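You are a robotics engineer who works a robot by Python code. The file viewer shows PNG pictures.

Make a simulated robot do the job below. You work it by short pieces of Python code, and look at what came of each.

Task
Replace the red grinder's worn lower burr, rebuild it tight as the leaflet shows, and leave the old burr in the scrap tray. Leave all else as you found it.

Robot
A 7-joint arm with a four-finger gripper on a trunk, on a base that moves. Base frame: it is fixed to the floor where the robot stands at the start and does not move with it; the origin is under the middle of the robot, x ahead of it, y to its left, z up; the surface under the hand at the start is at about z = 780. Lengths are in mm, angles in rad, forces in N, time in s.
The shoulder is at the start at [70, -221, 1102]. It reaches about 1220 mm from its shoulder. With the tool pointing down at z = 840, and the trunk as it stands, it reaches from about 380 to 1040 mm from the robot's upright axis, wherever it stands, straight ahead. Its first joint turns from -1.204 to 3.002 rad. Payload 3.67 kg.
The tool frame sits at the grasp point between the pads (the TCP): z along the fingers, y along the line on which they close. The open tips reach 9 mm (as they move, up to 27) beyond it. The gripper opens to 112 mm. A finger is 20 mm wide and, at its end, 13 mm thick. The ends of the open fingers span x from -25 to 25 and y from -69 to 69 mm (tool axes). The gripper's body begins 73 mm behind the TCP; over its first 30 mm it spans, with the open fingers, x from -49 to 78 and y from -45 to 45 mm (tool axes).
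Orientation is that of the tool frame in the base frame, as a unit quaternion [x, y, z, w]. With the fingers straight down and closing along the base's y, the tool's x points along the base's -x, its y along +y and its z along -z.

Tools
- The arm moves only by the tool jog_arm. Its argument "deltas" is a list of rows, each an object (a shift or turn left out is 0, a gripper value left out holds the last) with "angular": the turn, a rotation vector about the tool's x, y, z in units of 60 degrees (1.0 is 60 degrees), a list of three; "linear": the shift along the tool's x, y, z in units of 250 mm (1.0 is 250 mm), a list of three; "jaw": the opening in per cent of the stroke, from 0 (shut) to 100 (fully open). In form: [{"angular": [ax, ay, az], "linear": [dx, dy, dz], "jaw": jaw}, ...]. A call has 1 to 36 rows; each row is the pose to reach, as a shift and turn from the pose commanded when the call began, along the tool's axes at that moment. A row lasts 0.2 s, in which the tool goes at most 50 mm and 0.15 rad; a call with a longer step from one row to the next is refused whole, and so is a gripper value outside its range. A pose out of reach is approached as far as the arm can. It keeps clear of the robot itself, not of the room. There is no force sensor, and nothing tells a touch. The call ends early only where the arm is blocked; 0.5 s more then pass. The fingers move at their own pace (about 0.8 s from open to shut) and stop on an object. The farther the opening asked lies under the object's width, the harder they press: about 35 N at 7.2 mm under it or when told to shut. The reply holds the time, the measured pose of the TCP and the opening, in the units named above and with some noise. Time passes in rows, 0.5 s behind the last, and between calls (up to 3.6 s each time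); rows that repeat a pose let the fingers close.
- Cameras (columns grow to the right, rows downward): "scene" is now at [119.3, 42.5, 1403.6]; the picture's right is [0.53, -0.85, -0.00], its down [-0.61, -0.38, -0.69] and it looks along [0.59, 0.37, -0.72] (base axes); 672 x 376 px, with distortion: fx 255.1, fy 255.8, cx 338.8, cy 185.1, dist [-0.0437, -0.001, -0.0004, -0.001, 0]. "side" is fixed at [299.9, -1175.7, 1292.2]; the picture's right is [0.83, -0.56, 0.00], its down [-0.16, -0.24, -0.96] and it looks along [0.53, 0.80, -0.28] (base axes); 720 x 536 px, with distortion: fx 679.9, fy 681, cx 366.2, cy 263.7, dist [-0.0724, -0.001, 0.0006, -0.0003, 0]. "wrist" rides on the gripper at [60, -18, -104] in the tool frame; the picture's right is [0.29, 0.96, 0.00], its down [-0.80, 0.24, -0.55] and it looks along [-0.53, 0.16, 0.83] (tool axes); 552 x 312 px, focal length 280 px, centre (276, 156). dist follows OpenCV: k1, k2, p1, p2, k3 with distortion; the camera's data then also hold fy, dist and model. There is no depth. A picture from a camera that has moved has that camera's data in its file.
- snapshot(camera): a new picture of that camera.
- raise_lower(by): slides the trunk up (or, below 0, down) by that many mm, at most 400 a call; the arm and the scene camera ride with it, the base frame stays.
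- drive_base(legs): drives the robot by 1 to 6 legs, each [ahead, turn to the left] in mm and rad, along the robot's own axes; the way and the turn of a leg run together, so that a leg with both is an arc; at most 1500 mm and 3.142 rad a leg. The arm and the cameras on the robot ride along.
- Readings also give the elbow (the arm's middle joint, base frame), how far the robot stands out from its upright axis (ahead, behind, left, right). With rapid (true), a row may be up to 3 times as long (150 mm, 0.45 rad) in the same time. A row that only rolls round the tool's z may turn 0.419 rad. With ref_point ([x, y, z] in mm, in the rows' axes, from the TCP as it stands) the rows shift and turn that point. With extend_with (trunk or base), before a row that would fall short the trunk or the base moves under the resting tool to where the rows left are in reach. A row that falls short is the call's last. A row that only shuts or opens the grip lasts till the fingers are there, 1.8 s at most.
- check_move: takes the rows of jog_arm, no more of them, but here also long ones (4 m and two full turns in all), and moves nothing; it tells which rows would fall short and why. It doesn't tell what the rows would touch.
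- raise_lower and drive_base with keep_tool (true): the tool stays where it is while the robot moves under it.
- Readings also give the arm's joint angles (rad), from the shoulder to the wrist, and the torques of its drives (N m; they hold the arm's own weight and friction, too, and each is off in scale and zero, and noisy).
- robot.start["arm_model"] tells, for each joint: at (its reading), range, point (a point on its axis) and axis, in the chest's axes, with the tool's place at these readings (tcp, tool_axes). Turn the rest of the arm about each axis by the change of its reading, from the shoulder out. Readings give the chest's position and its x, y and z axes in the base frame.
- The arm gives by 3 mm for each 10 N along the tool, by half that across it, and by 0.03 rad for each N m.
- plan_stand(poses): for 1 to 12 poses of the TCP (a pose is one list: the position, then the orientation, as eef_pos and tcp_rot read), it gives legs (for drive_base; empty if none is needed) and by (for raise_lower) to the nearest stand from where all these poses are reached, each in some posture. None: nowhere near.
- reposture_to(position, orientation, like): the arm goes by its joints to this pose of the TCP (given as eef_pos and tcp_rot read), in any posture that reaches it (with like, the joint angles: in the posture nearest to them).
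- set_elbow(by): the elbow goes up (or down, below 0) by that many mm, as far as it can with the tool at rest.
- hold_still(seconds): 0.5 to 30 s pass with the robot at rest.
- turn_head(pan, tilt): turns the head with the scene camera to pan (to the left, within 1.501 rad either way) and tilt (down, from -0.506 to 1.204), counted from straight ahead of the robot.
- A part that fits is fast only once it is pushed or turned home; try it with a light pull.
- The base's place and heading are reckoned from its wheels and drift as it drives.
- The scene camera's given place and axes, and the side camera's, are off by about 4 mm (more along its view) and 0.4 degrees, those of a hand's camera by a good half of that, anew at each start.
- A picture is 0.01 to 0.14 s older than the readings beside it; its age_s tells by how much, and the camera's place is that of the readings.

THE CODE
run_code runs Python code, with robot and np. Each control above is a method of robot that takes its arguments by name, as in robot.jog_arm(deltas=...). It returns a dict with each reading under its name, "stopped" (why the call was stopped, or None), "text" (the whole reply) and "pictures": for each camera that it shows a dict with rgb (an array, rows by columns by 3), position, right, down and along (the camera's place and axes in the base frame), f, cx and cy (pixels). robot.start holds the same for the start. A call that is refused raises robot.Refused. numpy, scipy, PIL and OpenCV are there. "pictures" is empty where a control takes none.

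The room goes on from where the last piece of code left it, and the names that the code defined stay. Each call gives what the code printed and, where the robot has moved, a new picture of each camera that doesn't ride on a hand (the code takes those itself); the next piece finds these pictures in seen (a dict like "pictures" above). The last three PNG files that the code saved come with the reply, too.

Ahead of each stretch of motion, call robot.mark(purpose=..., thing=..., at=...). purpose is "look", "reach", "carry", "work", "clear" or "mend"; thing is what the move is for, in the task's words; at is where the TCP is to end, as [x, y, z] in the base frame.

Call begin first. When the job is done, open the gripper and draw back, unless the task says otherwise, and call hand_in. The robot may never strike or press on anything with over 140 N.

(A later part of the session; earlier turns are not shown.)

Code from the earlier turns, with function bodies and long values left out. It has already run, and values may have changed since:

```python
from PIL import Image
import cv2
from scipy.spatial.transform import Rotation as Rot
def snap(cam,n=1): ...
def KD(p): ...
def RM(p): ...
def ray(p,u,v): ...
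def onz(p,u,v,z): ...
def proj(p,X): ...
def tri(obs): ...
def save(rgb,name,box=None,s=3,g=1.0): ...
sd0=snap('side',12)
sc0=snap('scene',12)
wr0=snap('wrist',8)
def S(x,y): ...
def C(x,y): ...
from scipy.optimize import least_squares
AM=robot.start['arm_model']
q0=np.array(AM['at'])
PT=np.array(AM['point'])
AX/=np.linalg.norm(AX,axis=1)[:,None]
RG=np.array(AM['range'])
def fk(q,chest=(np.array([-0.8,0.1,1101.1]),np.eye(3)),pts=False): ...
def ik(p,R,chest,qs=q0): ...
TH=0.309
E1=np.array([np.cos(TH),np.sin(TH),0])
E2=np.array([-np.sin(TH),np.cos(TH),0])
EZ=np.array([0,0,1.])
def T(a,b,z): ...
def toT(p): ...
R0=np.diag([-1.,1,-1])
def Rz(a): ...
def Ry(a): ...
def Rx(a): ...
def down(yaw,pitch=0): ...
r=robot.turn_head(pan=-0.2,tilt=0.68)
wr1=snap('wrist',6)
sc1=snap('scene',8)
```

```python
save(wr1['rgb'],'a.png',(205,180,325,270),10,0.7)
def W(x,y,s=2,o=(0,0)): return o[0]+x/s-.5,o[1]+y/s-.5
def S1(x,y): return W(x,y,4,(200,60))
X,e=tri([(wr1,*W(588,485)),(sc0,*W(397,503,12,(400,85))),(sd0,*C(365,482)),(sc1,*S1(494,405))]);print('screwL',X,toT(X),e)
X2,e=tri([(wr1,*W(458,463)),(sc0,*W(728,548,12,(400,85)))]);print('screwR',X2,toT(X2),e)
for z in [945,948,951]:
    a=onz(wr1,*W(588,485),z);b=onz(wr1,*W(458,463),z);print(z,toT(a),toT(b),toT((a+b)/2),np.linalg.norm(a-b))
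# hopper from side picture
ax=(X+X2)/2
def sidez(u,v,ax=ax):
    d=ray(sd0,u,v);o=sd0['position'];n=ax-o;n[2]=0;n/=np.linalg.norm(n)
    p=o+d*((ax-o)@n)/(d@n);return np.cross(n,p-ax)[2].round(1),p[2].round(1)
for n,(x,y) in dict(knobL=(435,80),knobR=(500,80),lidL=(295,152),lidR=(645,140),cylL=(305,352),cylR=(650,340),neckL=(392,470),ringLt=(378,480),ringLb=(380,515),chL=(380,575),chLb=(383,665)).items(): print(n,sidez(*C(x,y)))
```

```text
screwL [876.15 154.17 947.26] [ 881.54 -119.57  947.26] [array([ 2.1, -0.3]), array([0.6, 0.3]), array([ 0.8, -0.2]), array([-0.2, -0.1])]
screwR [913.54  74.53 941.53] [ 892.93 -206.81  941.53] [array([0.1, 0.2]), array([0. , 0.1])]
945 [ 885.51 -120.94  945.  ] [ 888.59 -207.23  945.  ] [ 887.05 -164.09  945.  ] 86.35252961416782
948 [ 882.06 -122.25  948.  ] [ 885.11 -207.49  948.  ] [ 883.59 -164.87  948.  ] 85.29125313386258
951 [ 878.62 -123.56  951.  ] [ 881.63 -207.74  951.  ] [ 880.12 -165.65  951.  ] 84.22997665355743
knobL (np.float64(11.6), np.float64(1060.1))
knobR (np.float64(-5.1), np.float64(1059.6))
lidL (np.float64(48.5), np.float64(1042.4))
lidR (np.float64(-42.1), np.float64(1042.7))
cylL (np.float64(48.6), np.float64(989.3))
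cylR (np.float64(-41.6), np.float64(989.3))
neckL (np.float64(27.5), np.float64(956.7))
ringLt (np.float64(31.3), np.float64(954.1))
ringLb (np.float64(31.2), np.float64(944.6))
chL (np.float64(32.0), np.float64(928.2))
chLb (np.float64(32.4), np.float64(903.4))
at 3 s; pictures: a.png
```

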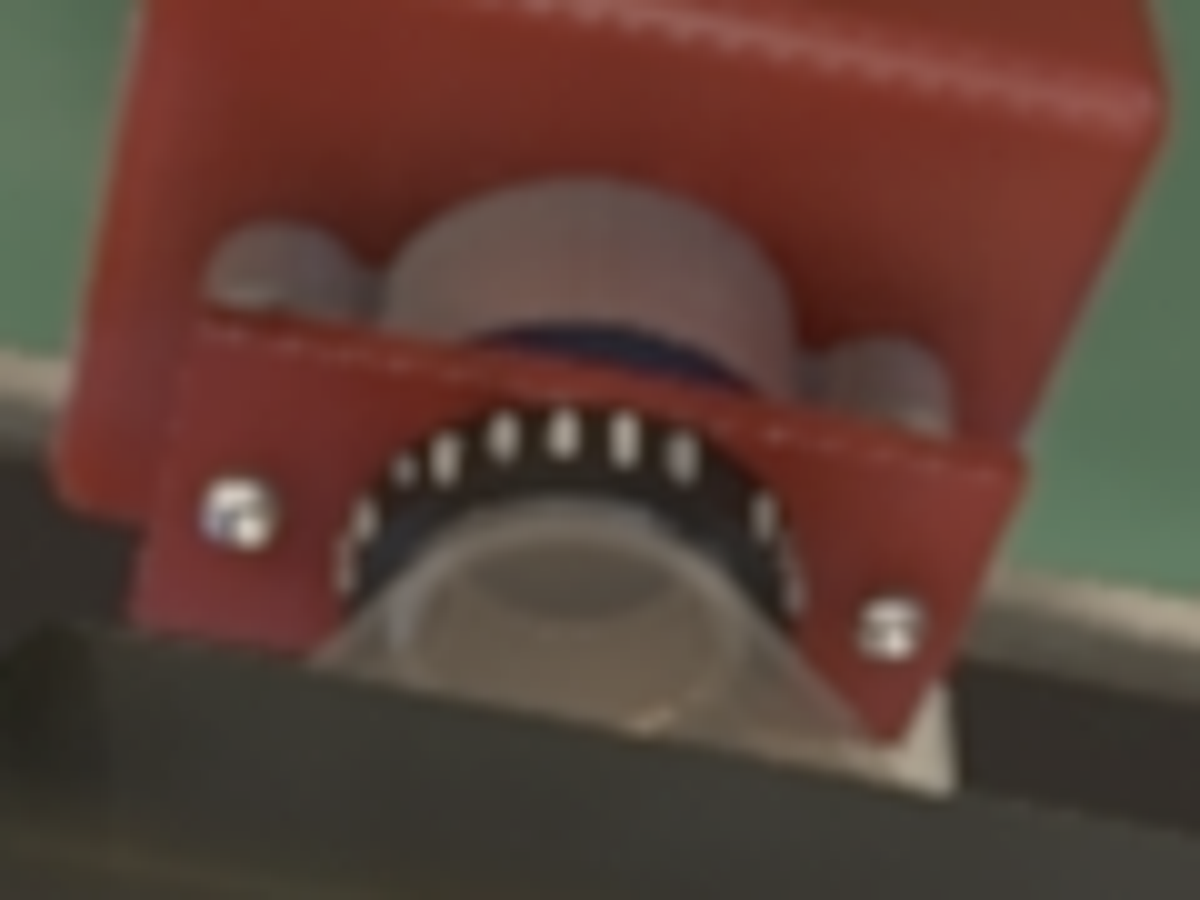

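```python
from scipy.spatial.transform import Slerp
class St: pass
st=St(); st.p=np.array(r['eef_pos']); st.R=Rz(0.302)@R0; st.jaw=100.; st.r=r
def meas(r=None):
    r=r or st.r
    return np.array(r['eef_pos']),Rot.from_quat(r['tcp_rot']).as_matrix()
def mkrows(poses):
    rows=[];prev=np.zeros(3)
    for p,R,j in poses:
        rv=Rot.from_matrix(st.R.T@R).as_rotvec();n=np.linalg.norm(rv)
        if n>1e-6:
            c=[rv*(1+k*2*np.pi/n) for k in (-2,-1,0,1,2)];rv=min(c,key=lambda x:np.linalg.norm(x-prev))
        prev=rv
        rows.append(dict(angular=[float(x) for x in rv/(np.pi/3)],linear=[float(x) for x in st.R.T@(p-st.p)/250],jaw=float(np.clip(j,0,100))))
    return rows
def report(r):
    p,R=meas(r)
    print('t',r['time_s'],'T',toT(p),'err',toT(p-st.p),'rot',np.round(1000*toT(Rot.from_matrix(R@st.R.T).as_rotvec()),0),'w',r['gripper_width'],'q',r['joint angles'],'tq',r['joint torques'],'STOP:'+str(r['stopped']) if r['stopped'] else '')
def run(poses,quiet=False,**kw):
    for i in range(0,len(poses),36):
        ch=poses[i:i+36]
        r=robot.jog_arm(deltas=mkrows(ch),**kw); st.r=r
        st.p,st.R,st.jaw=ch[-1][0].copy(),ch[-1][1].copy(),ch[-1][2]
        if r['stopped'] or not quiet: report(r)
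        if r['stopped']:
            print(r['text']); st.p,st.R=meas(r); raise RuntimeError('stopped')
    return r
def path(wps,v=40,w=0.13,blend=25,start=None,ease=True):
    # wps: (p,R,jaw[,v]); None keeps the last; corners are rounded, speed eased
    p,R,j=start or (st.p,st.R,st.jaw); K=[(p,R,j)];V=[]
    for x in wps:
        p=p if x[0] is None else np.array(x[0],float);R=R if x[1] is None else x[1];j=j if x[2] is None else x[2]
        K.append((p,R,j));V.append(x[3] if len(x)>3 else v)
    Ps=[];Qs=[];Js=[];dt=0.02
    for a,b,vv in zip(K[:-1],K[1:],V):
        rv=Rot.from_matrix(a[1].T@b[1]).as_rotvec()
        ww=0.38 if np.linalg.norm(rv[:2])<1e-3 and np.linalg.norm(b[0]-a[0])<0.05 else w
        n=max(np.linalg.norm(b[0]-a[0])/vv,np.linalg.norm(rv)/ww,abs(b[2]-a[2])/30,0.1);m=int(np.ceil(n/dt))
        s=np.arange(1,m+1)/m
        Ps+=list(a[0]+s[:,None]*(b[0]-a[0]));Js+=list(a[2]+s*(b[2]-a[2]));Qs+=list((Rot.from_matrix(a[1])*Rot.from_rotvec(s[:,None]*rv)).as_quat())
    Ps=np.array([K[0][0]]+Ps);Js=np.array([K[0][2]]+Js);Qs=np.array([Rot.from_matrix(K[0][1]).as_quat()]+Qs)
    for i in range(1,len(Qs)):
        if Qs[i]@Qs[i-1]<0: Qs[i]*=-1
    A=np.c_[Ps,Qs,Js];k=int(1.2/dt) if ease else 1
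    A=np.r_[np.repeat(A[:1],k-1,0),A,np.repeat(A[-1:],k-1,0)]
    A=np.stack([np.convolve(A[:,i],np.ones(k)/k,'valid') for i in range(8)],1)
    n=max(1,int(np.ceil((len(A)-1)*dt)));idx=np.round(np.arange(1,n+1)/n*(len(A)-1)).astype(int)
    return [(A[i,:3],Rot.from_quat(A[i,3:7]).as_matrix(),A[i,7]) for i in idx]
def go(*wps,quiet=False,**kw): return run(path(list(wps),**kw),quiet=quiet)
def jw(mm): return float(np.clip(mm/112*100,0,100))
def grip(mm):
    return run([(st.p,st.R,jw(mm))])
def mark(pu,th,at): robot.mark(purpose=pu,thing=th,at=[float(x) for x in at])
G=T(884,-164,0)
mark('reach','hopper',G+EZ*1018)
go((G+EZ*1100,down(0),100))
print(st.r['text']); print(st.r['pictures'].keys())
wr2=snap('wrist',6); save(wr2['rgb'],'a.png',None,2,0.7)
```

```text
t 4.8 T [ 883.91 -164.91 1100.5 ] err [-0.09 -0.91  0.5 ] rot [-4.  3.  0.] w 112.1 q [2.524, 0.056, 0.211, 1.442, -0.19, -1.108, 0.218] tq [35.5, 0.88, 4.7, -17.03, 0.29, -0.1, 0.02] 
time_s: 4.8
eef_pos: [892.2, 111.7, 1100.5]
tcp_rot: [-0.154, 0.988, -0.002, -0.001]
gripper_width: 112.1
joint angles: [2.524, 0.056, 0.211, 1.442, -0.19, -1.108, 0.218]
joint torques: [35.5, 0.88, 4.7, -17.03, 0.29, -0.1, 0.02]
elbow: [503.5, -105.1, 1504.8]
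joints allow a turn about the tool's z of: [1.745, -3.665]
trunk travel left (down, up): [-550.0, 290.0]
robot x, y, heading: [48.1, 7.0, 0.306]
stands out: [894.0, 280.0, 300.0, 314.0]
chest position: [49.7, 6.2, 1100.8]
chest axes: [[0.9548, 0.2973, 0.0], [-0.2973, 0.9548, 0.0007], [0.0003, -0.0007, 1.0]]
head pan, tilt: [-0.201, 0.682]
dict_keys([])
at 5 s; pictures: scene, side, a.png
```

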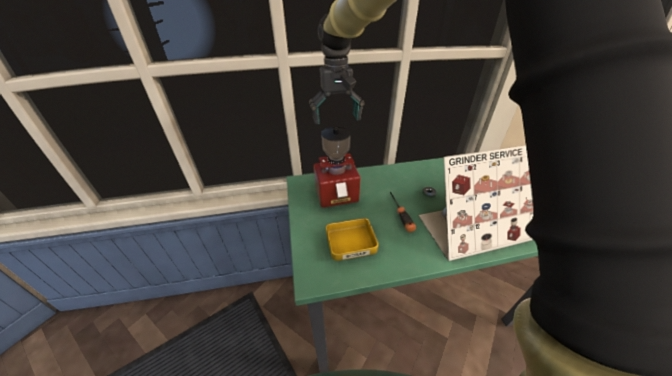

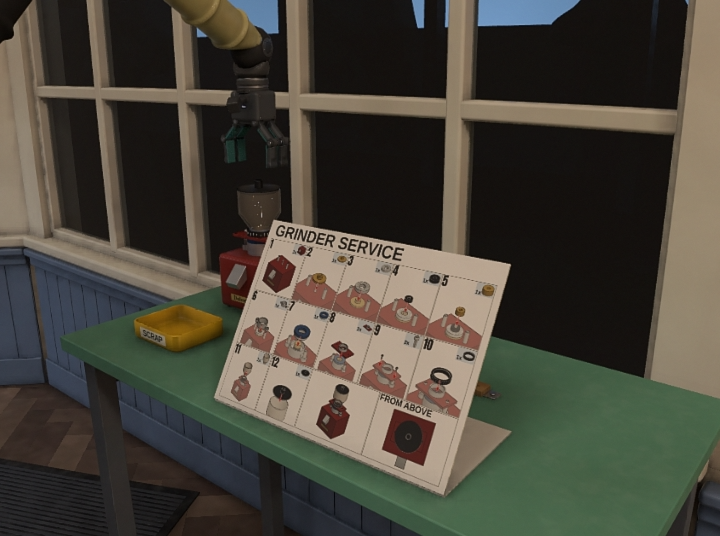

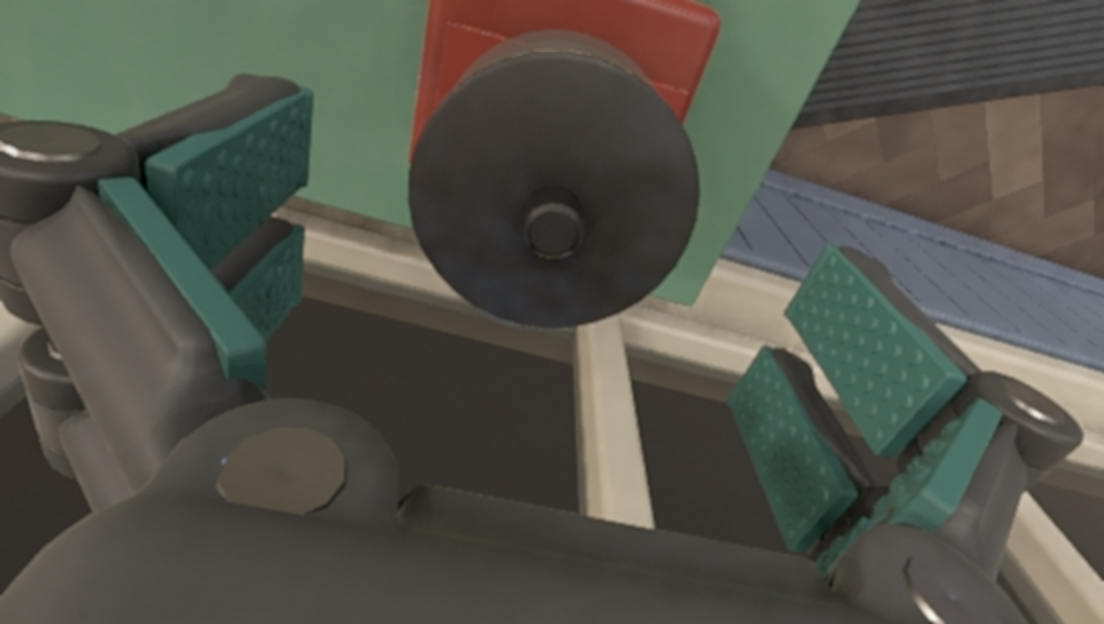

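```python
from scipy.ndimage import map_coordinates, gaussian_filter
def camtool(p,r=None):
    a,R=meas(r);q=dict(p);q['position']=R.T@(p['position']-a)
    for k in ['right','down','along']: q[k]=R.T@p[k]
    return q
ct=camtool(wr2);print(ct['position'],np.round(RM(ct),4).tolist())
pts=[((25,56,9),(832,245)),((5,56,9),(786,313)),((-5,56,9),(765,346)),((-25,56,9),(727,402)),((25,-56,9),(311,90)),((5,-56,9),(308,183)),((-5,-56,9),(303,226)),((-25,-56,9),(301,298))]
for X,u in pts:
    d=ray(ct,*W(*u));o=ct['position'];print(X,proj(ct,X)-W(*u),o+d*(X[1]-o[1])/d[1],o+d*(9-o[2])/d[2])
def circ(c,rad,z,a=None):
    a=np.linspace(0,2*np.pi,90) if a is None else a
    return np.array([c[0],c[1],z])+rad*(np.cos(a)[:,None]*E1+np.sin(a)[:,None]*E2)
def overlay(p,curves,name,box=None,s=3,g=0.7):
    box=box or (0,0,p['rgb'].shape[1],p['rgb'].shape[0]);box=[int(b) for b in box]
    a=np.clip(255*(np.clip(p['rgb'],0,255)/255)**g,0,255).astype(np.uint8)
    im=np.array(Image.fromarray(a).crop(box).resize((int((box[2]-box[0])*s),int((box[3]-box[1])*s)),Image.BICUBIC))
    cols=[(255,255,0),(0,255,255),(255,0,255),(0,255,0),(255,128,0),(255,255,255)]
    for i,c in enumerate(curves):
        uv=(np.atleast_2d(proj(p,c))+.5-box[:2])*s
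        for u in uv: cv2.circle(im,(int(u[0]),int(u[1])),1 if len(uv)>4 else 3,cols[i%6],-1)
    Image.fromarray(im).save(name)
def edgepts(p,c,rad,z,band=3,a=None,sig=0.6):
    a=np.linspace(0,2*np.pi,72,endpoint=False) if a is None else a
    im=gaussian_filter(np.sqrt(p['rgb']),(sig,sig,0));rs=np.linspace(rad-band,rad+band,61);out=[]
    for t in a:
        X=np.array([c[0],c[1],z])+rs[:,None]*(np.cos(t)*E1+np.sin(t)*E2);uv=proj(p,X)
        if uv[:,0].min()<1 or uv[:,1].min()<1 or uv[:,0].max()>im.shape[1]-2 or uv[:,1].max()>im.shape[0]-2: continue
        v=np.stack([map_coordinates(im[...,k],[uv[:,1],uv[:,0]],order=3) for k in range(3)],1)
        g=np.linalg.norm(np.gradient(v,axis=0),axis=1);i=g.argmax()
        if 1<i<59: out.append(uv[i])
    return np.array(out)
def fitc(p,uv,z):
    X=np.array([onz(p,u,v,z) for u,v in uv])[:,:2];c=X.mean(0)
    s=least_squares(lambda x:np.linalg.norm(X-x[:2],axis=1)-x[2],[*c,np.linalg.norm(X-c,axis=1).mean()],loss='cauchy',f_scale=0.25)
    return np.array([s.x[0],s.x[1],z]),s.x[2],np.median(abs(s.fun))
def findc(p,c,rad,z,band=3,a=None):
    for b in (band,min(band,1.5)):
        c,rad,e=fitc(p,edgepts(p,c,rad,z,b,a),z)
    return c,rad,e
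for z in (1038,1042,1046):
    c,rad,e=findc(wr2,G,45,z,6);print(z,toT(c),rad,e)
for z in (1056,1060):
    print(toT(onz(wr2,*W(553,231),z)))
```

```text
[  59.96  -18.99 -102.38] [[0.29, 0.9571, -0.0007], [-0.7964, 0.2409, -0.5547], [-0.5307, 0.1614, 0.832]]
(25, 56, 9) [ 0.19 -2.03] [24.33 56.    8.31] [24.1  56.47  9.  ]
(5, 56, 9) [-0.    0.11] [ 5.03 56.    9.05] [ 5.06 55.96  9.  ]
(-5, 56, 9) [ 0.23 -0.39] [-5.25 56.    8.99] [-5.25 56.    9.  ]
(-25, 56, 9) [0.87 0.22] [-25.59  56.     9.79] [-24.99  55.47   9.  ]
(25, -56, 9) [-0.38 -2.47] [ 23.96 -56.     9.56] [ 24.14 -55.82   9.  ]
(5, -56, 9) [-1.77 -0.05] [  4.14 -56.    11.13] [  5.19 -55.3    9.  ]
(-5, -56, 9) [-0.53 -0.3 ] [ -5.47 -56.     9.66] [ -5.08 -55.78   9.  ]
(-25, -56, 9) [-1.73  1.06] [-25.88 -56.    11.28] [-24.16 -55.26   9.  ]
1038 [ 891.26 -163.35 1038.  ] 45.44849393699255 0.08837245890010337
1042 [ 889.64 -163.84 1042.  ] 44.35129278706046 0.08891046918247625
1046 [ 888.01 -164.32 1046.  ] 43.24695622051069 0.08661283609500359
[ 890.41 -163.79 1056.  ]
[ 888.61 -164.32 1060.  ]
at 5 s; pictures: none, as the robot has not moved
```

```python
ct1=camtool(wr1,r);print(ct1['position'],np.round(RM(ct1),4).tolist())
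ct0=camtool(wr0,robot.start);print(ct0['position'],np.round(RM(ct0),4).tolist())
for i in range(5):
    s=robot.snapshot(camera='wrist');p=s['pictures']['wrist'];print(toT(p['position']),p['along'].tolist(),p['age_s'])
print(s['text'],s['taken'])
print(toT(wr2['position']))
```

```text
[  58.85  -18.9  -102.3 ] [[0.2895, 0.9572, -0.0015], [-0.7967, 0.24, -0.5547], [-0.5306, 0.1619, 0.832]]
[  60.1  -19.7 -104. ] [[0.2876, 0.9578, -0.0005], [-0.7978, 0.2393, -0.5534], [-0.5299, 0.1595, 0.8329]]
[ 824.22 -183.54 1203.1 ] [0.4553, 0.3117, -0.834] 0.048
[ 824.22 -183.54 1203.1 ] [0.4553, 0.3117, -0.834] 0.048
[ 824.22 -183.54 1203.1 ] [0.4553, 0.3117, -0.834] 0.048
[ 824.22 -183.54 1203.1 ] [0.4553, 0.3117, -0.834] 0.048
[ 824.22 -183.54 1203.1 ] [0.4553, 0.3117, -0.834] 0.048
taken 
[ 824.22 -183.54 1203.1 ]
at 5 s; pictures: none, as the robot has not moved
```

```python
MT=np.array([60,-19.2,-103.]); MR=Rot.from_matrix([RM(ct),RM(ct1),RM(ct0)]).mean().as_matrix()
def camtcp(p):
    R=RM(p).T@MR;R=Rot.from_matrix(R).as_matrix();return p['position']-R@MT,R
def look(n=3,pr=True):
    p=snap('wrist',n);a,R=camtcp(p)
    if pr: print('cam-tcp',toT(a),'vs cmd',toT(a-st.p),'rot',np.round(1000*toT(Rot.from_matrix(R@st.R.T).as_rotvec()),1))
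    return p
G=T(890.3,-163.6,0)
mark('reach','hopper',G+EZ*1024)
go((G+EZ*1060,None,None),(G+EZ*1024,None,None,25))
grip(80)
w3=look(); s3=snap('side',4)
mark('work','hopper',G+EZ*1030)
go((G+EZ*1030,None,None,4))
w4=look(); s4=snap('side',4)
save(np.concatenate([s3['rgb'][140:320,200:320],s4['rgb'][140:320,200:320]],1),'a.png',None,5,0.7)
save(np.concatenate([w3['rgb'],w4['rgb']],0),'b.png',None,1.6,0.7)
```

```text
t 6.7 T [ 891.56 -162.   1023.9 ] err [ 1.26  1.6  -0.1 ] rot [-3. -4.  2.] w 112.1 q [2.449, 0.044, 0.199, 1.478, -0.194, -0.991, 0.223] tq [37.46, 1.36, 4.47, -15.51, 0.32, -0.1, -0.03] 
t 7.2 T [ 891.72 -162.47 1024.3 ] err [1.42 1.13 0.3 ] rot [-3. -4.  2.] w 88.7 q [2.449, 0.044, 0.197, 1.478, -0.194, -0.993, 0.223] tq [36.86, 2.37, 4.63, -16.21, 0.43, -0.19, 0.03] 
cam-tcp [ 891.45 -162.48 1023.77] vs cmd [ 1.15  1.12 -0.23] rot [-2.8 -2.   1.7]
t 8.1 T [ 891.07 -162.89 1027.9 ] err [ 0.77  0.71 -2.1 ] rot [-3. -6.  2.] w 88.7 q [2.454, 0.044, 0.197, 1.478, -0.194, -0.995, 0.223] tq [37.69, 1.35, 4.66, -16.92, 0.33, -0.27, -0.04] 
cam-tcp [ 891.74 -161.64 1030.01] vs cmd [1.44 1.96 0.01] rot [-2.5 -2.6  2.5]
at 8 s; pictures: scene, side, a.png, b.png
```

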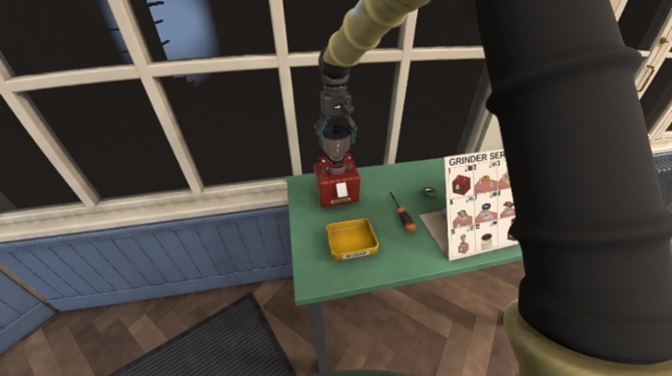

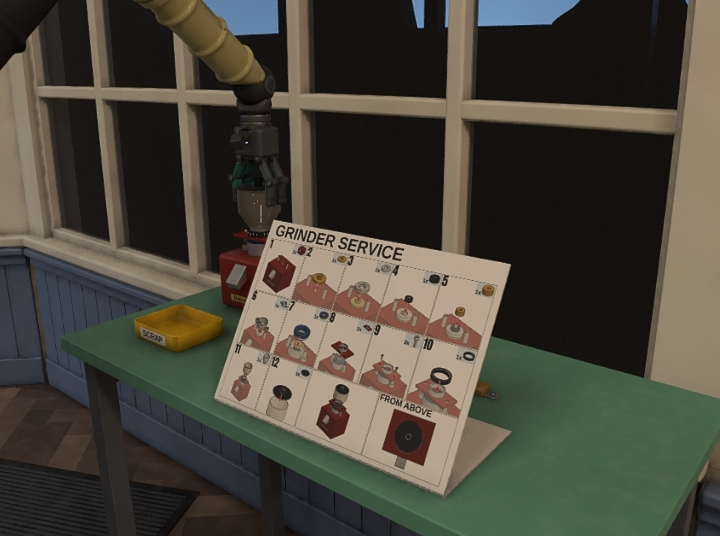

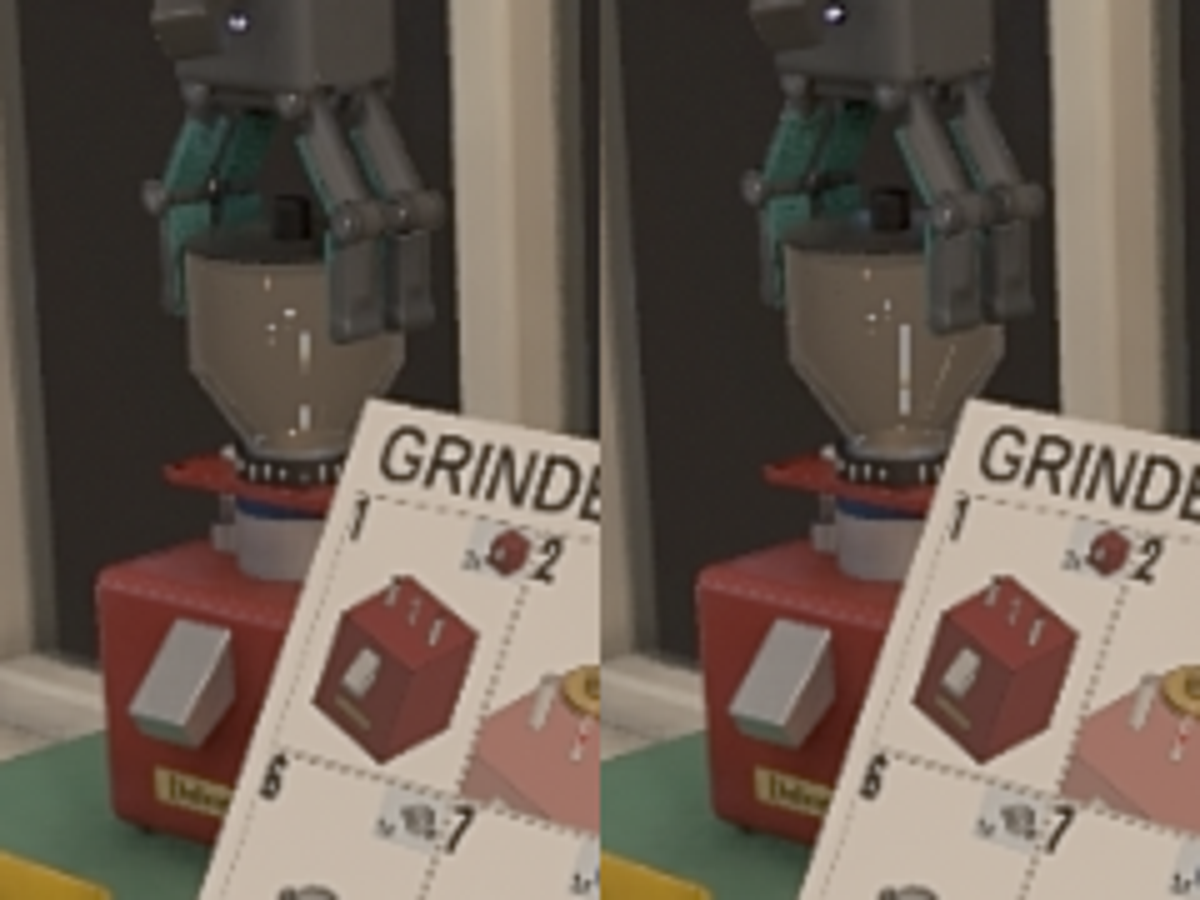

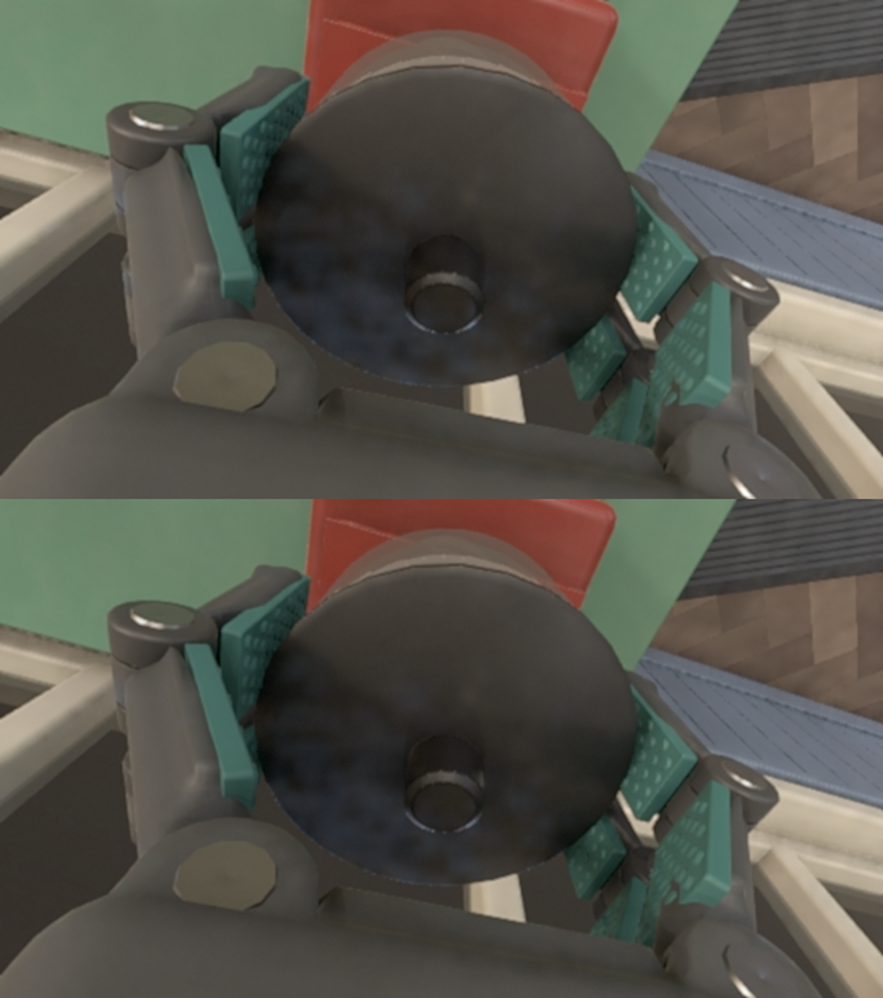

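```python
def gray(p): return np.sqrt(np.clip(p['rgb'],0,255)).mean(2).astype(np.float32)
def shift(pa,pb,box,init=(0,0)):
    x0,y0,x1,y1=box;A=gaussian_filter(gray(pa),.7);B=gaussian_filter(gray(pb),.7)
    yy,xx=np.mgrid[y0:y1,x0:x1];a=A[y0:y1,x0:x1].ravel()
    s=least_squares(lambda x:map_coordinates(B,[yy.ravel()+x[1],xx.ravel()+x[0]],order=3,output=float)*x[2]+x[3]-a,[init[0]+.01,init[1]+.01,1,0.01],loss='soft_l1',f_scale=.2,diff_step=None,x_scale=[1,1,.1,1])
    return s.x[:2]
for n,b in dict(grip=(232,100,278,160),hop=(233,205,250,228),plate=(230,231,246,240),body=(217,252,250,300),leaf=(280,225,330,260)).items(): print(n,shift(s3,s4,b)*2.1)
print(shift(w3,w4,(365,0,395,40)),proj(w4,onz(w3,385,8,900))-[385,8])
```

```text
grip [-0.83 -3.74]
hop [-0.43 -3.57]
plate [0.14 0.22]
body [-0.   -0.01]
leaf [ 0. -0.]
[-0.03  0.  ] [-3.51 -1.78]
at 8 s; pictures: none, as the robot has not moved
```

```python
HOP_grasp=st.p.copy();HOP_grasp[2]=1024
PH=T(975,-470,0)
mark('carry','hopper',PH+EZ*865)
go((G+EZ*1050,None,None,12),(G+EZ*1075,None,None,25))
s5=snap('side',4);c5=snap('scene',4)
save(s5['rgb'],'a.png',(200,130,320,270),8,0.7)
save(c5['rgb'],'b.png',(300,95,380,205),10,0.7)
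```

```text
t 9.4 T [ 890.05 -162.78 1074.5 ] err [-0.25  0.82 -0.5 ] rot [-2. -2.  2.] w 88.7 q [2.496, 0.047, 0.202, 1.449, -0.183, -1.07, 0.215] tq [36.89, 1.39, 4.29, -17.26, 0.24, -0.21, -0.04]
at 9 s; pictures: scene, side, a.png, b.png
```

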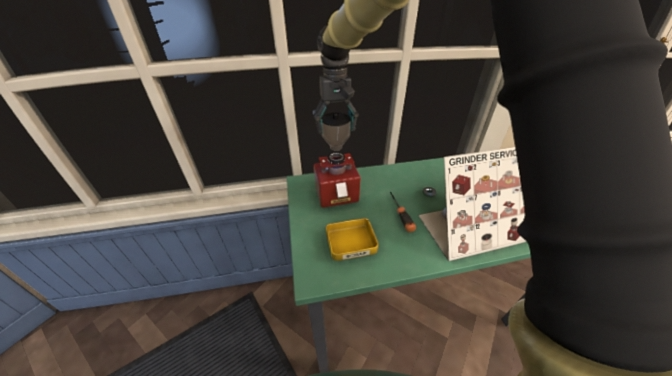

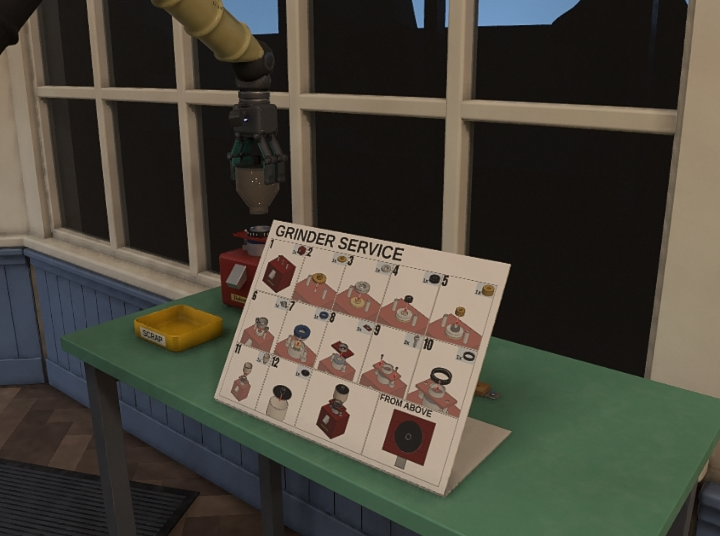

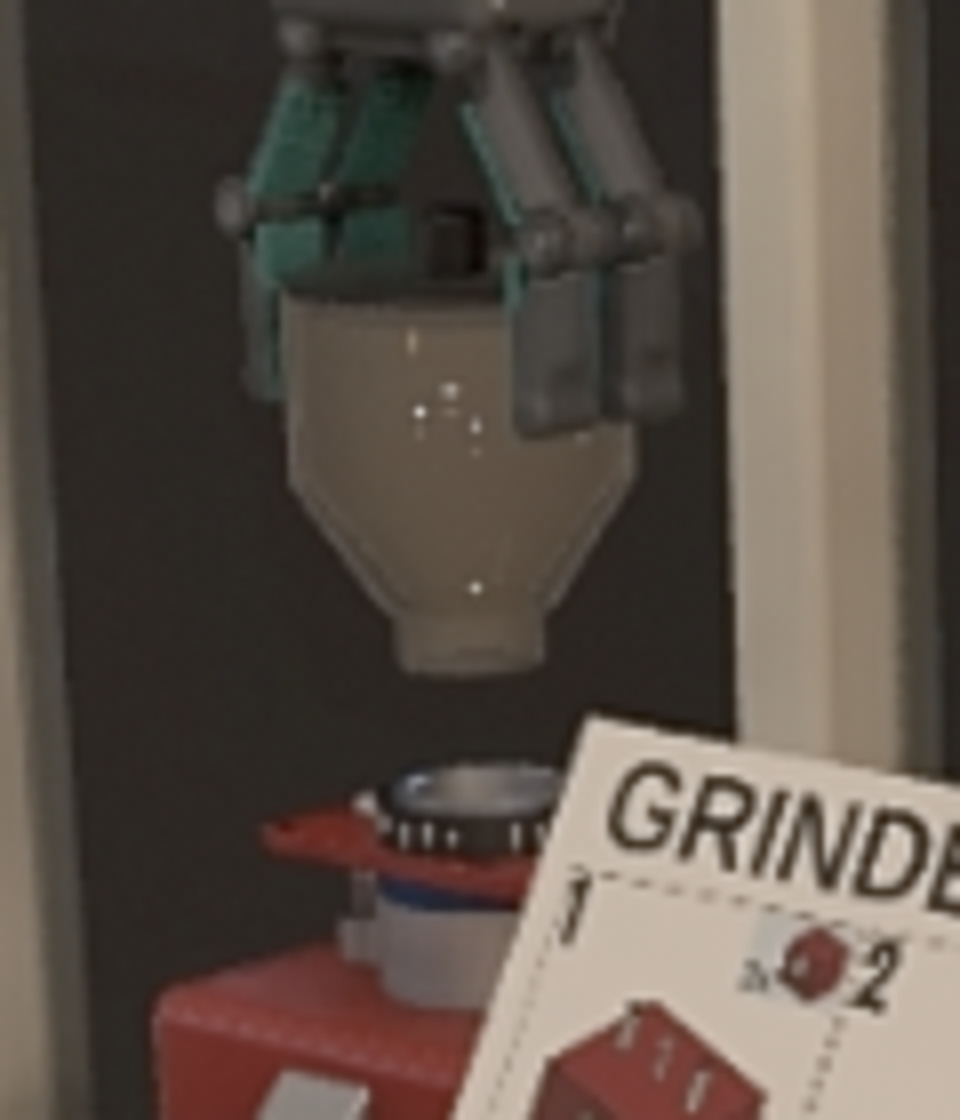

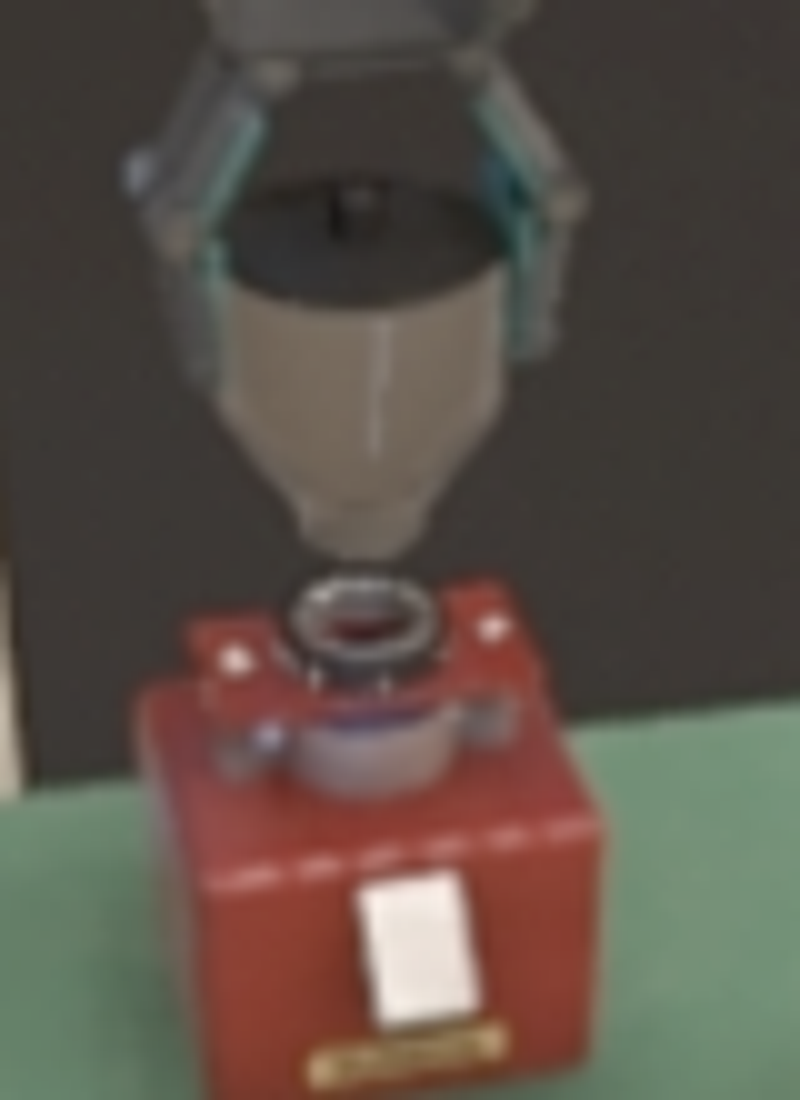

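```python
go((T(930,-310,1060),None,None),(PH+EZ*930,None,None),(PH+EZ*875,None,None,22),(PH+EZ*864,None,None,7))
w6=look(); c6=snap('scene',4)
save(c6['rgb'],'b.png',(360,120,470,230),9,0.7)
save(w6['rgb'],'a.png',None,2,0.7)
```

```text
t 12.7 T [ 975.12 -469.79  866.5 ] err [0.12 0.21 2.5 ] rot [-2. -2.  2.] w 88.7 q [2.103, 0.353, 0.077, 1.105, -0.291, -0.998, -0.117] tq [39.7, -10.83, 5.64, -15.02, 0.42, 0.1, -0.01] 
cam-tcp [ 976.59 -469.5   867.22] vs cmd [1.59 0.5  3.22] rot [-1.9 -0.9 -1.3]
at 13 s; pictures: scene, side, b.png, a.png
```

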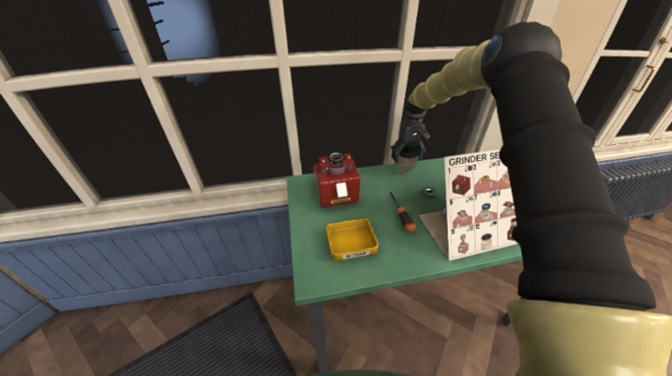

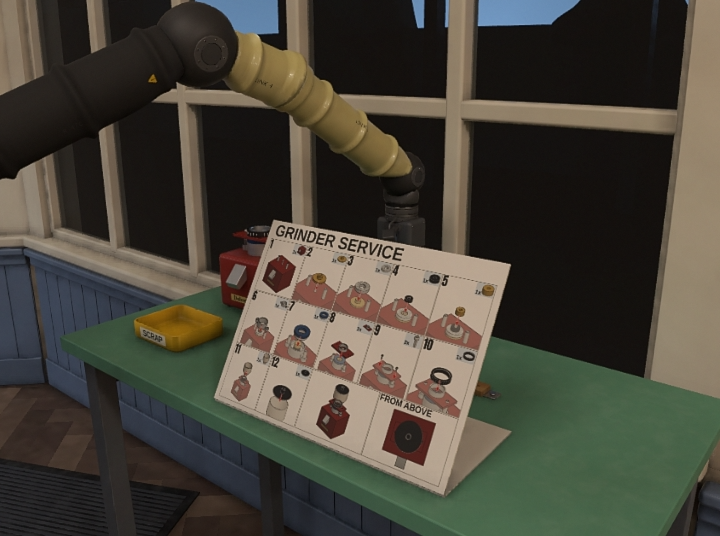

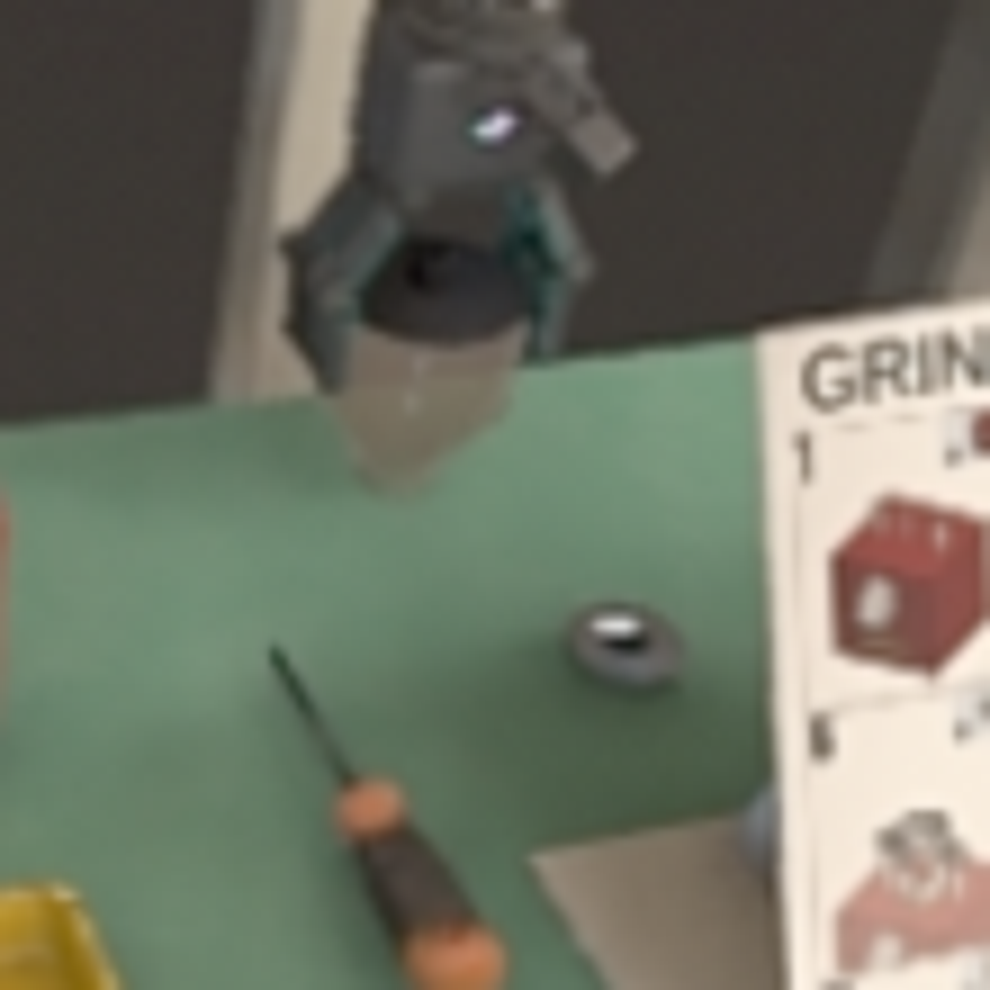

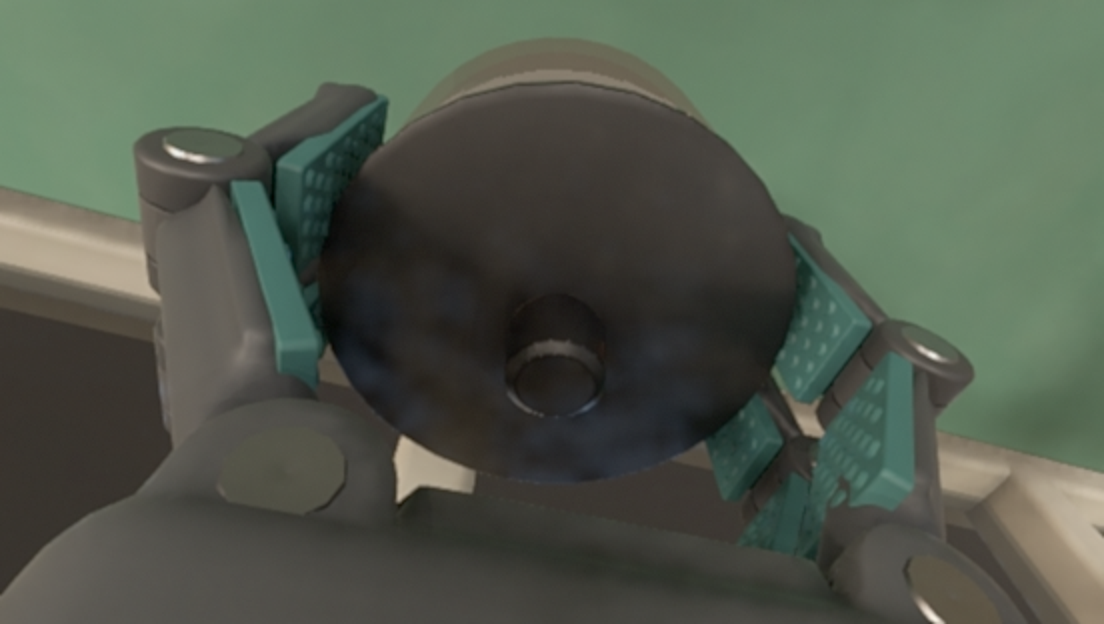

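```python
HOP_put=st.p.copy();HOP_put[2]=866.5
mark('clear','hopper',PH+EZ*940)
run([(HOP_put,st.R,jw(96)),(HOP_put,st.R,100)],quiet=True)
mark('reach','black ring',G+EZ*968)
go((PH+EZ*945,None,None,30),(T(935,-330,1010),None,None),(G+EZ*1010,None,jw(80)),(G+EZ*995,None,None,25))
w7=look(); 
save(w7['rgb'],'a.png',None,2,0.7)
save(w7['rgb'],'b.png',(150,20,410,190),5,0.6)
```

```text
t 16.6 T [ 890.76 -161.54  993.9 ] err [ 0.46  2.06 -1.1 ] rot [-2. -2. -2.] w 80.1 q [2.421, 0.04, 0.192, 1.497, -0.197, -0.942, 0.229] tq [37.01, 2.42, 3.92, -16.14, 0.23, 0.04, -0.19] 
cam-tcp [ 891.11 -163.02  994.57] vs cmd [ 0.81  0.58 -0.43] rot [-5.3 -2.9 -0.4]
at 17 s; pictures: scene, side, a.png, b.png
```

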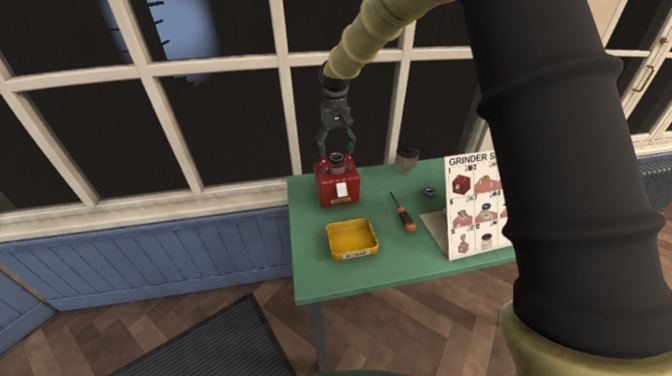

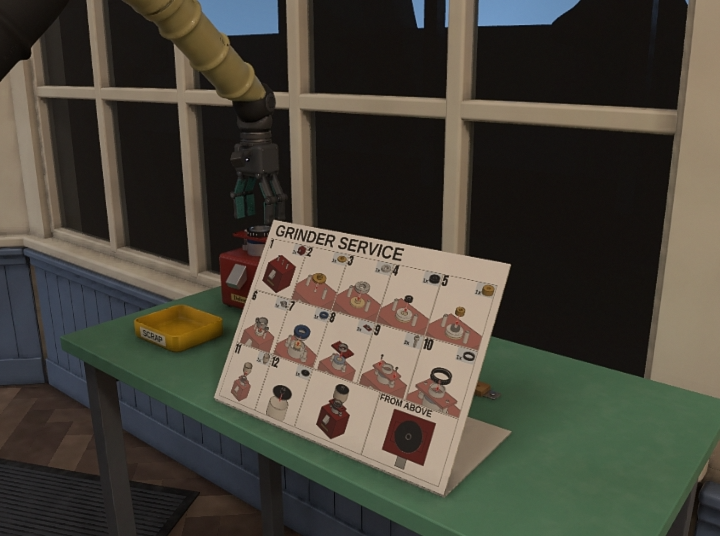

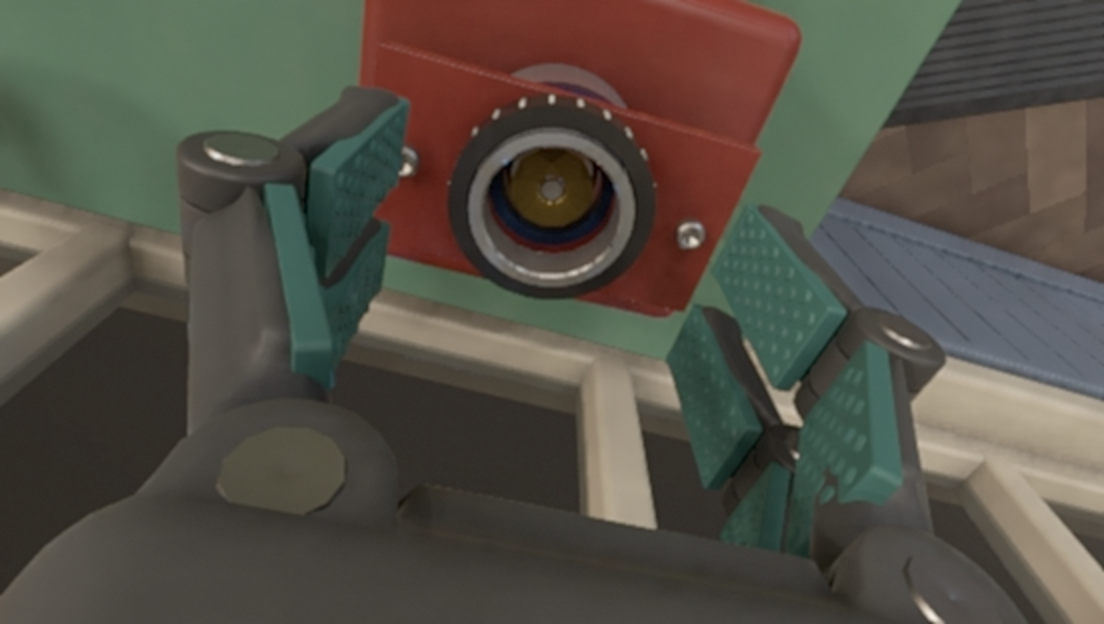

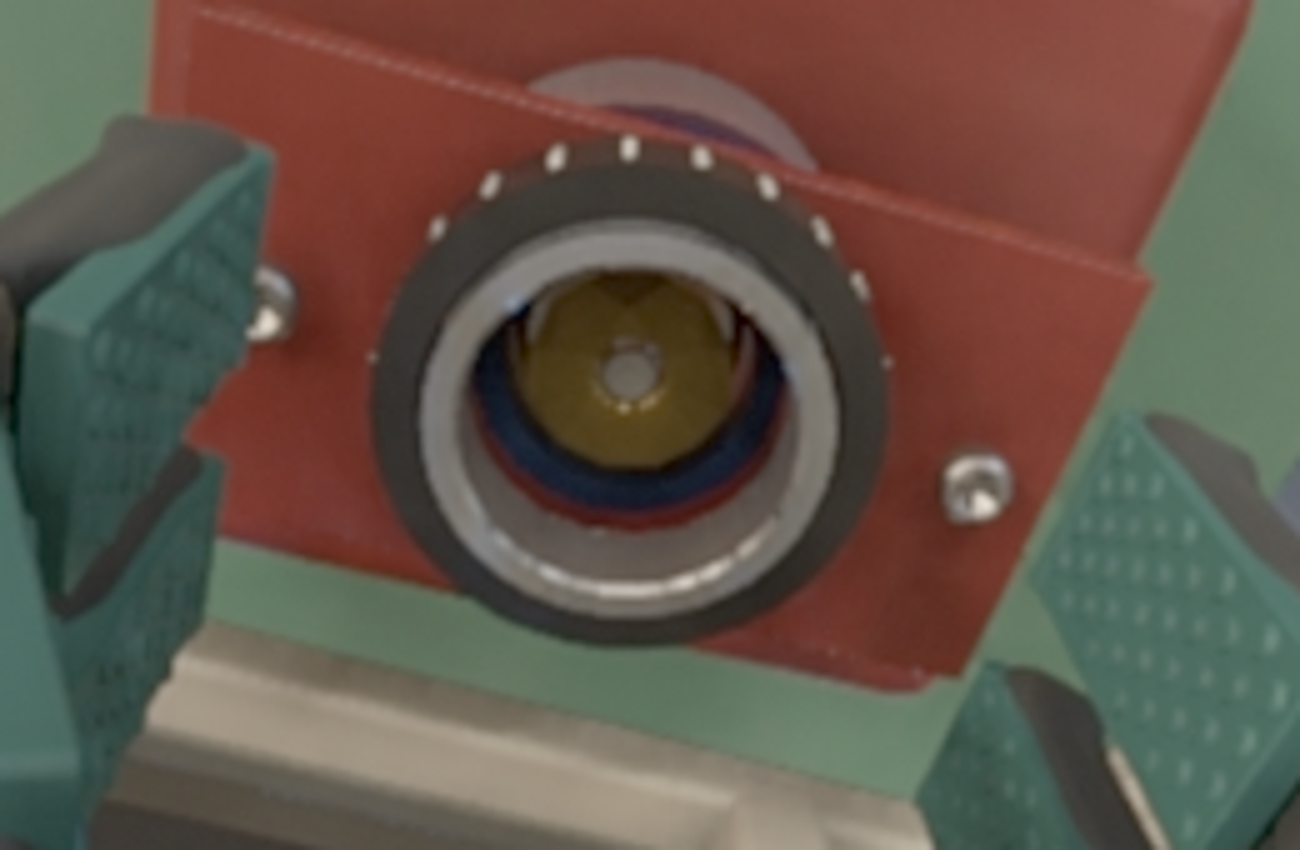

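```python
def B7(x,y): return W(x,y,5,(150,20))
X,e=tri([(w7,*B7(977,488)),(wr1,*W(890,630,10,(205,180)))]);print('screwL',toT(X),e)
X,e=tri([(w7,*B7(260,303)),(wr1,*W(238,515,10,(205,180)))]);print('screwR',toT(X),e)
X,e=tri([(w7,*B7(1152,274)),(wr1,*W(1028,462,10,(205,180)))]);print('plateFL',toT(X),e)
X,e=tri([(w7,*B7(193,5)),(wr1,*W(200,315,10,(205,180)))]);print('plateFR',toT(X),e)
for z in (949,952,955):
    c,rad,e=findc(w7,G,29,z,3,np.linspace(-1.8,1.8,50));print('ring',z,toT(c),rad,e)
    c,rad,e=findc(w7,G,23.5,z,2);print('neck',z,toT(c),rad,e)
for n,u in dict(FL=(1152,274),FR=(193,5),BL=(963,677)).items(): print(n,toT(onz(w7,*B7(*u),939)))
CT=dict(w7);CT.update(position=MT,right=MR[0],down=MR[1],along=MR[2])
def tooly(u,y):
    d=ray(CT,*u);o=CT['position'];return o+d*(y-o[1])/d[1]
print([tooly(B7(*u),y) for u,y in [((1127,410),40),((1028,577),40),((990,660),40),((270,150),-40)]])
print([tooly(W(*u),y) for u,y in [((845,316),40),((783,390),40)]])
def poly(p,X,z): pass
save(w7['rgb'],'b.png',(330,103,360,133),30,0.8)
```

```text
screwL [ 891.45 -119.25  940.5 ] [array([0.9, 0.3]), array([-0.4, -0.2])]
screwR [ 893.49 -207.49  941.05] [array([ 0.7, -0.1]), array([-0.3,  0.1])]
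plateFL [ 862.69 -108.89  933.57] [array([0.2, 0.1]), array([-0.1, -0.1])]
plateFR [ 865.57 -219.22  935.45] [array([ 2.1, -0.1]), array([-0.8,  0.2])]
ring 949 [ 889.   -164.08  949.  ] 28.66911495810616 0.34894287134351387
neck 949 [ 893.89 -163.84  949.  ] 23.86635208702956 0.14009542166013134
ring 952 [ 891.88 -164.39  952.  ] 28.765799417175145 0.047481557339992264
neck 952 [ 892.82 -164.17  952.  ] 23.34767404487628 0.05979754765638923
ring 955 [ 890.64 -164.75  955.  ] 28.16872130278437 0.04892139943846985
neck 955 [ 891.51 -164.52  955.  ] 22.87536673497943 0.060384045920280016
FL [ 861.62 -111.47  939.  ]
FR [ 865.2  -219.42  939.  ]
BL [ 918.42 -109.25  939.  ]
[array([24.26, 40.  , 19.99]), array([ 4.34, 40.  , 22.15]), array([-5.41, 40.  , 20.97]), array([ 24.78, -40.  ,  18.67])]
[array([ 25.64,  40.  , -28.83]), array([  7.45,  40.  , -26.82])]
at 17 s; pictures: b.png
```

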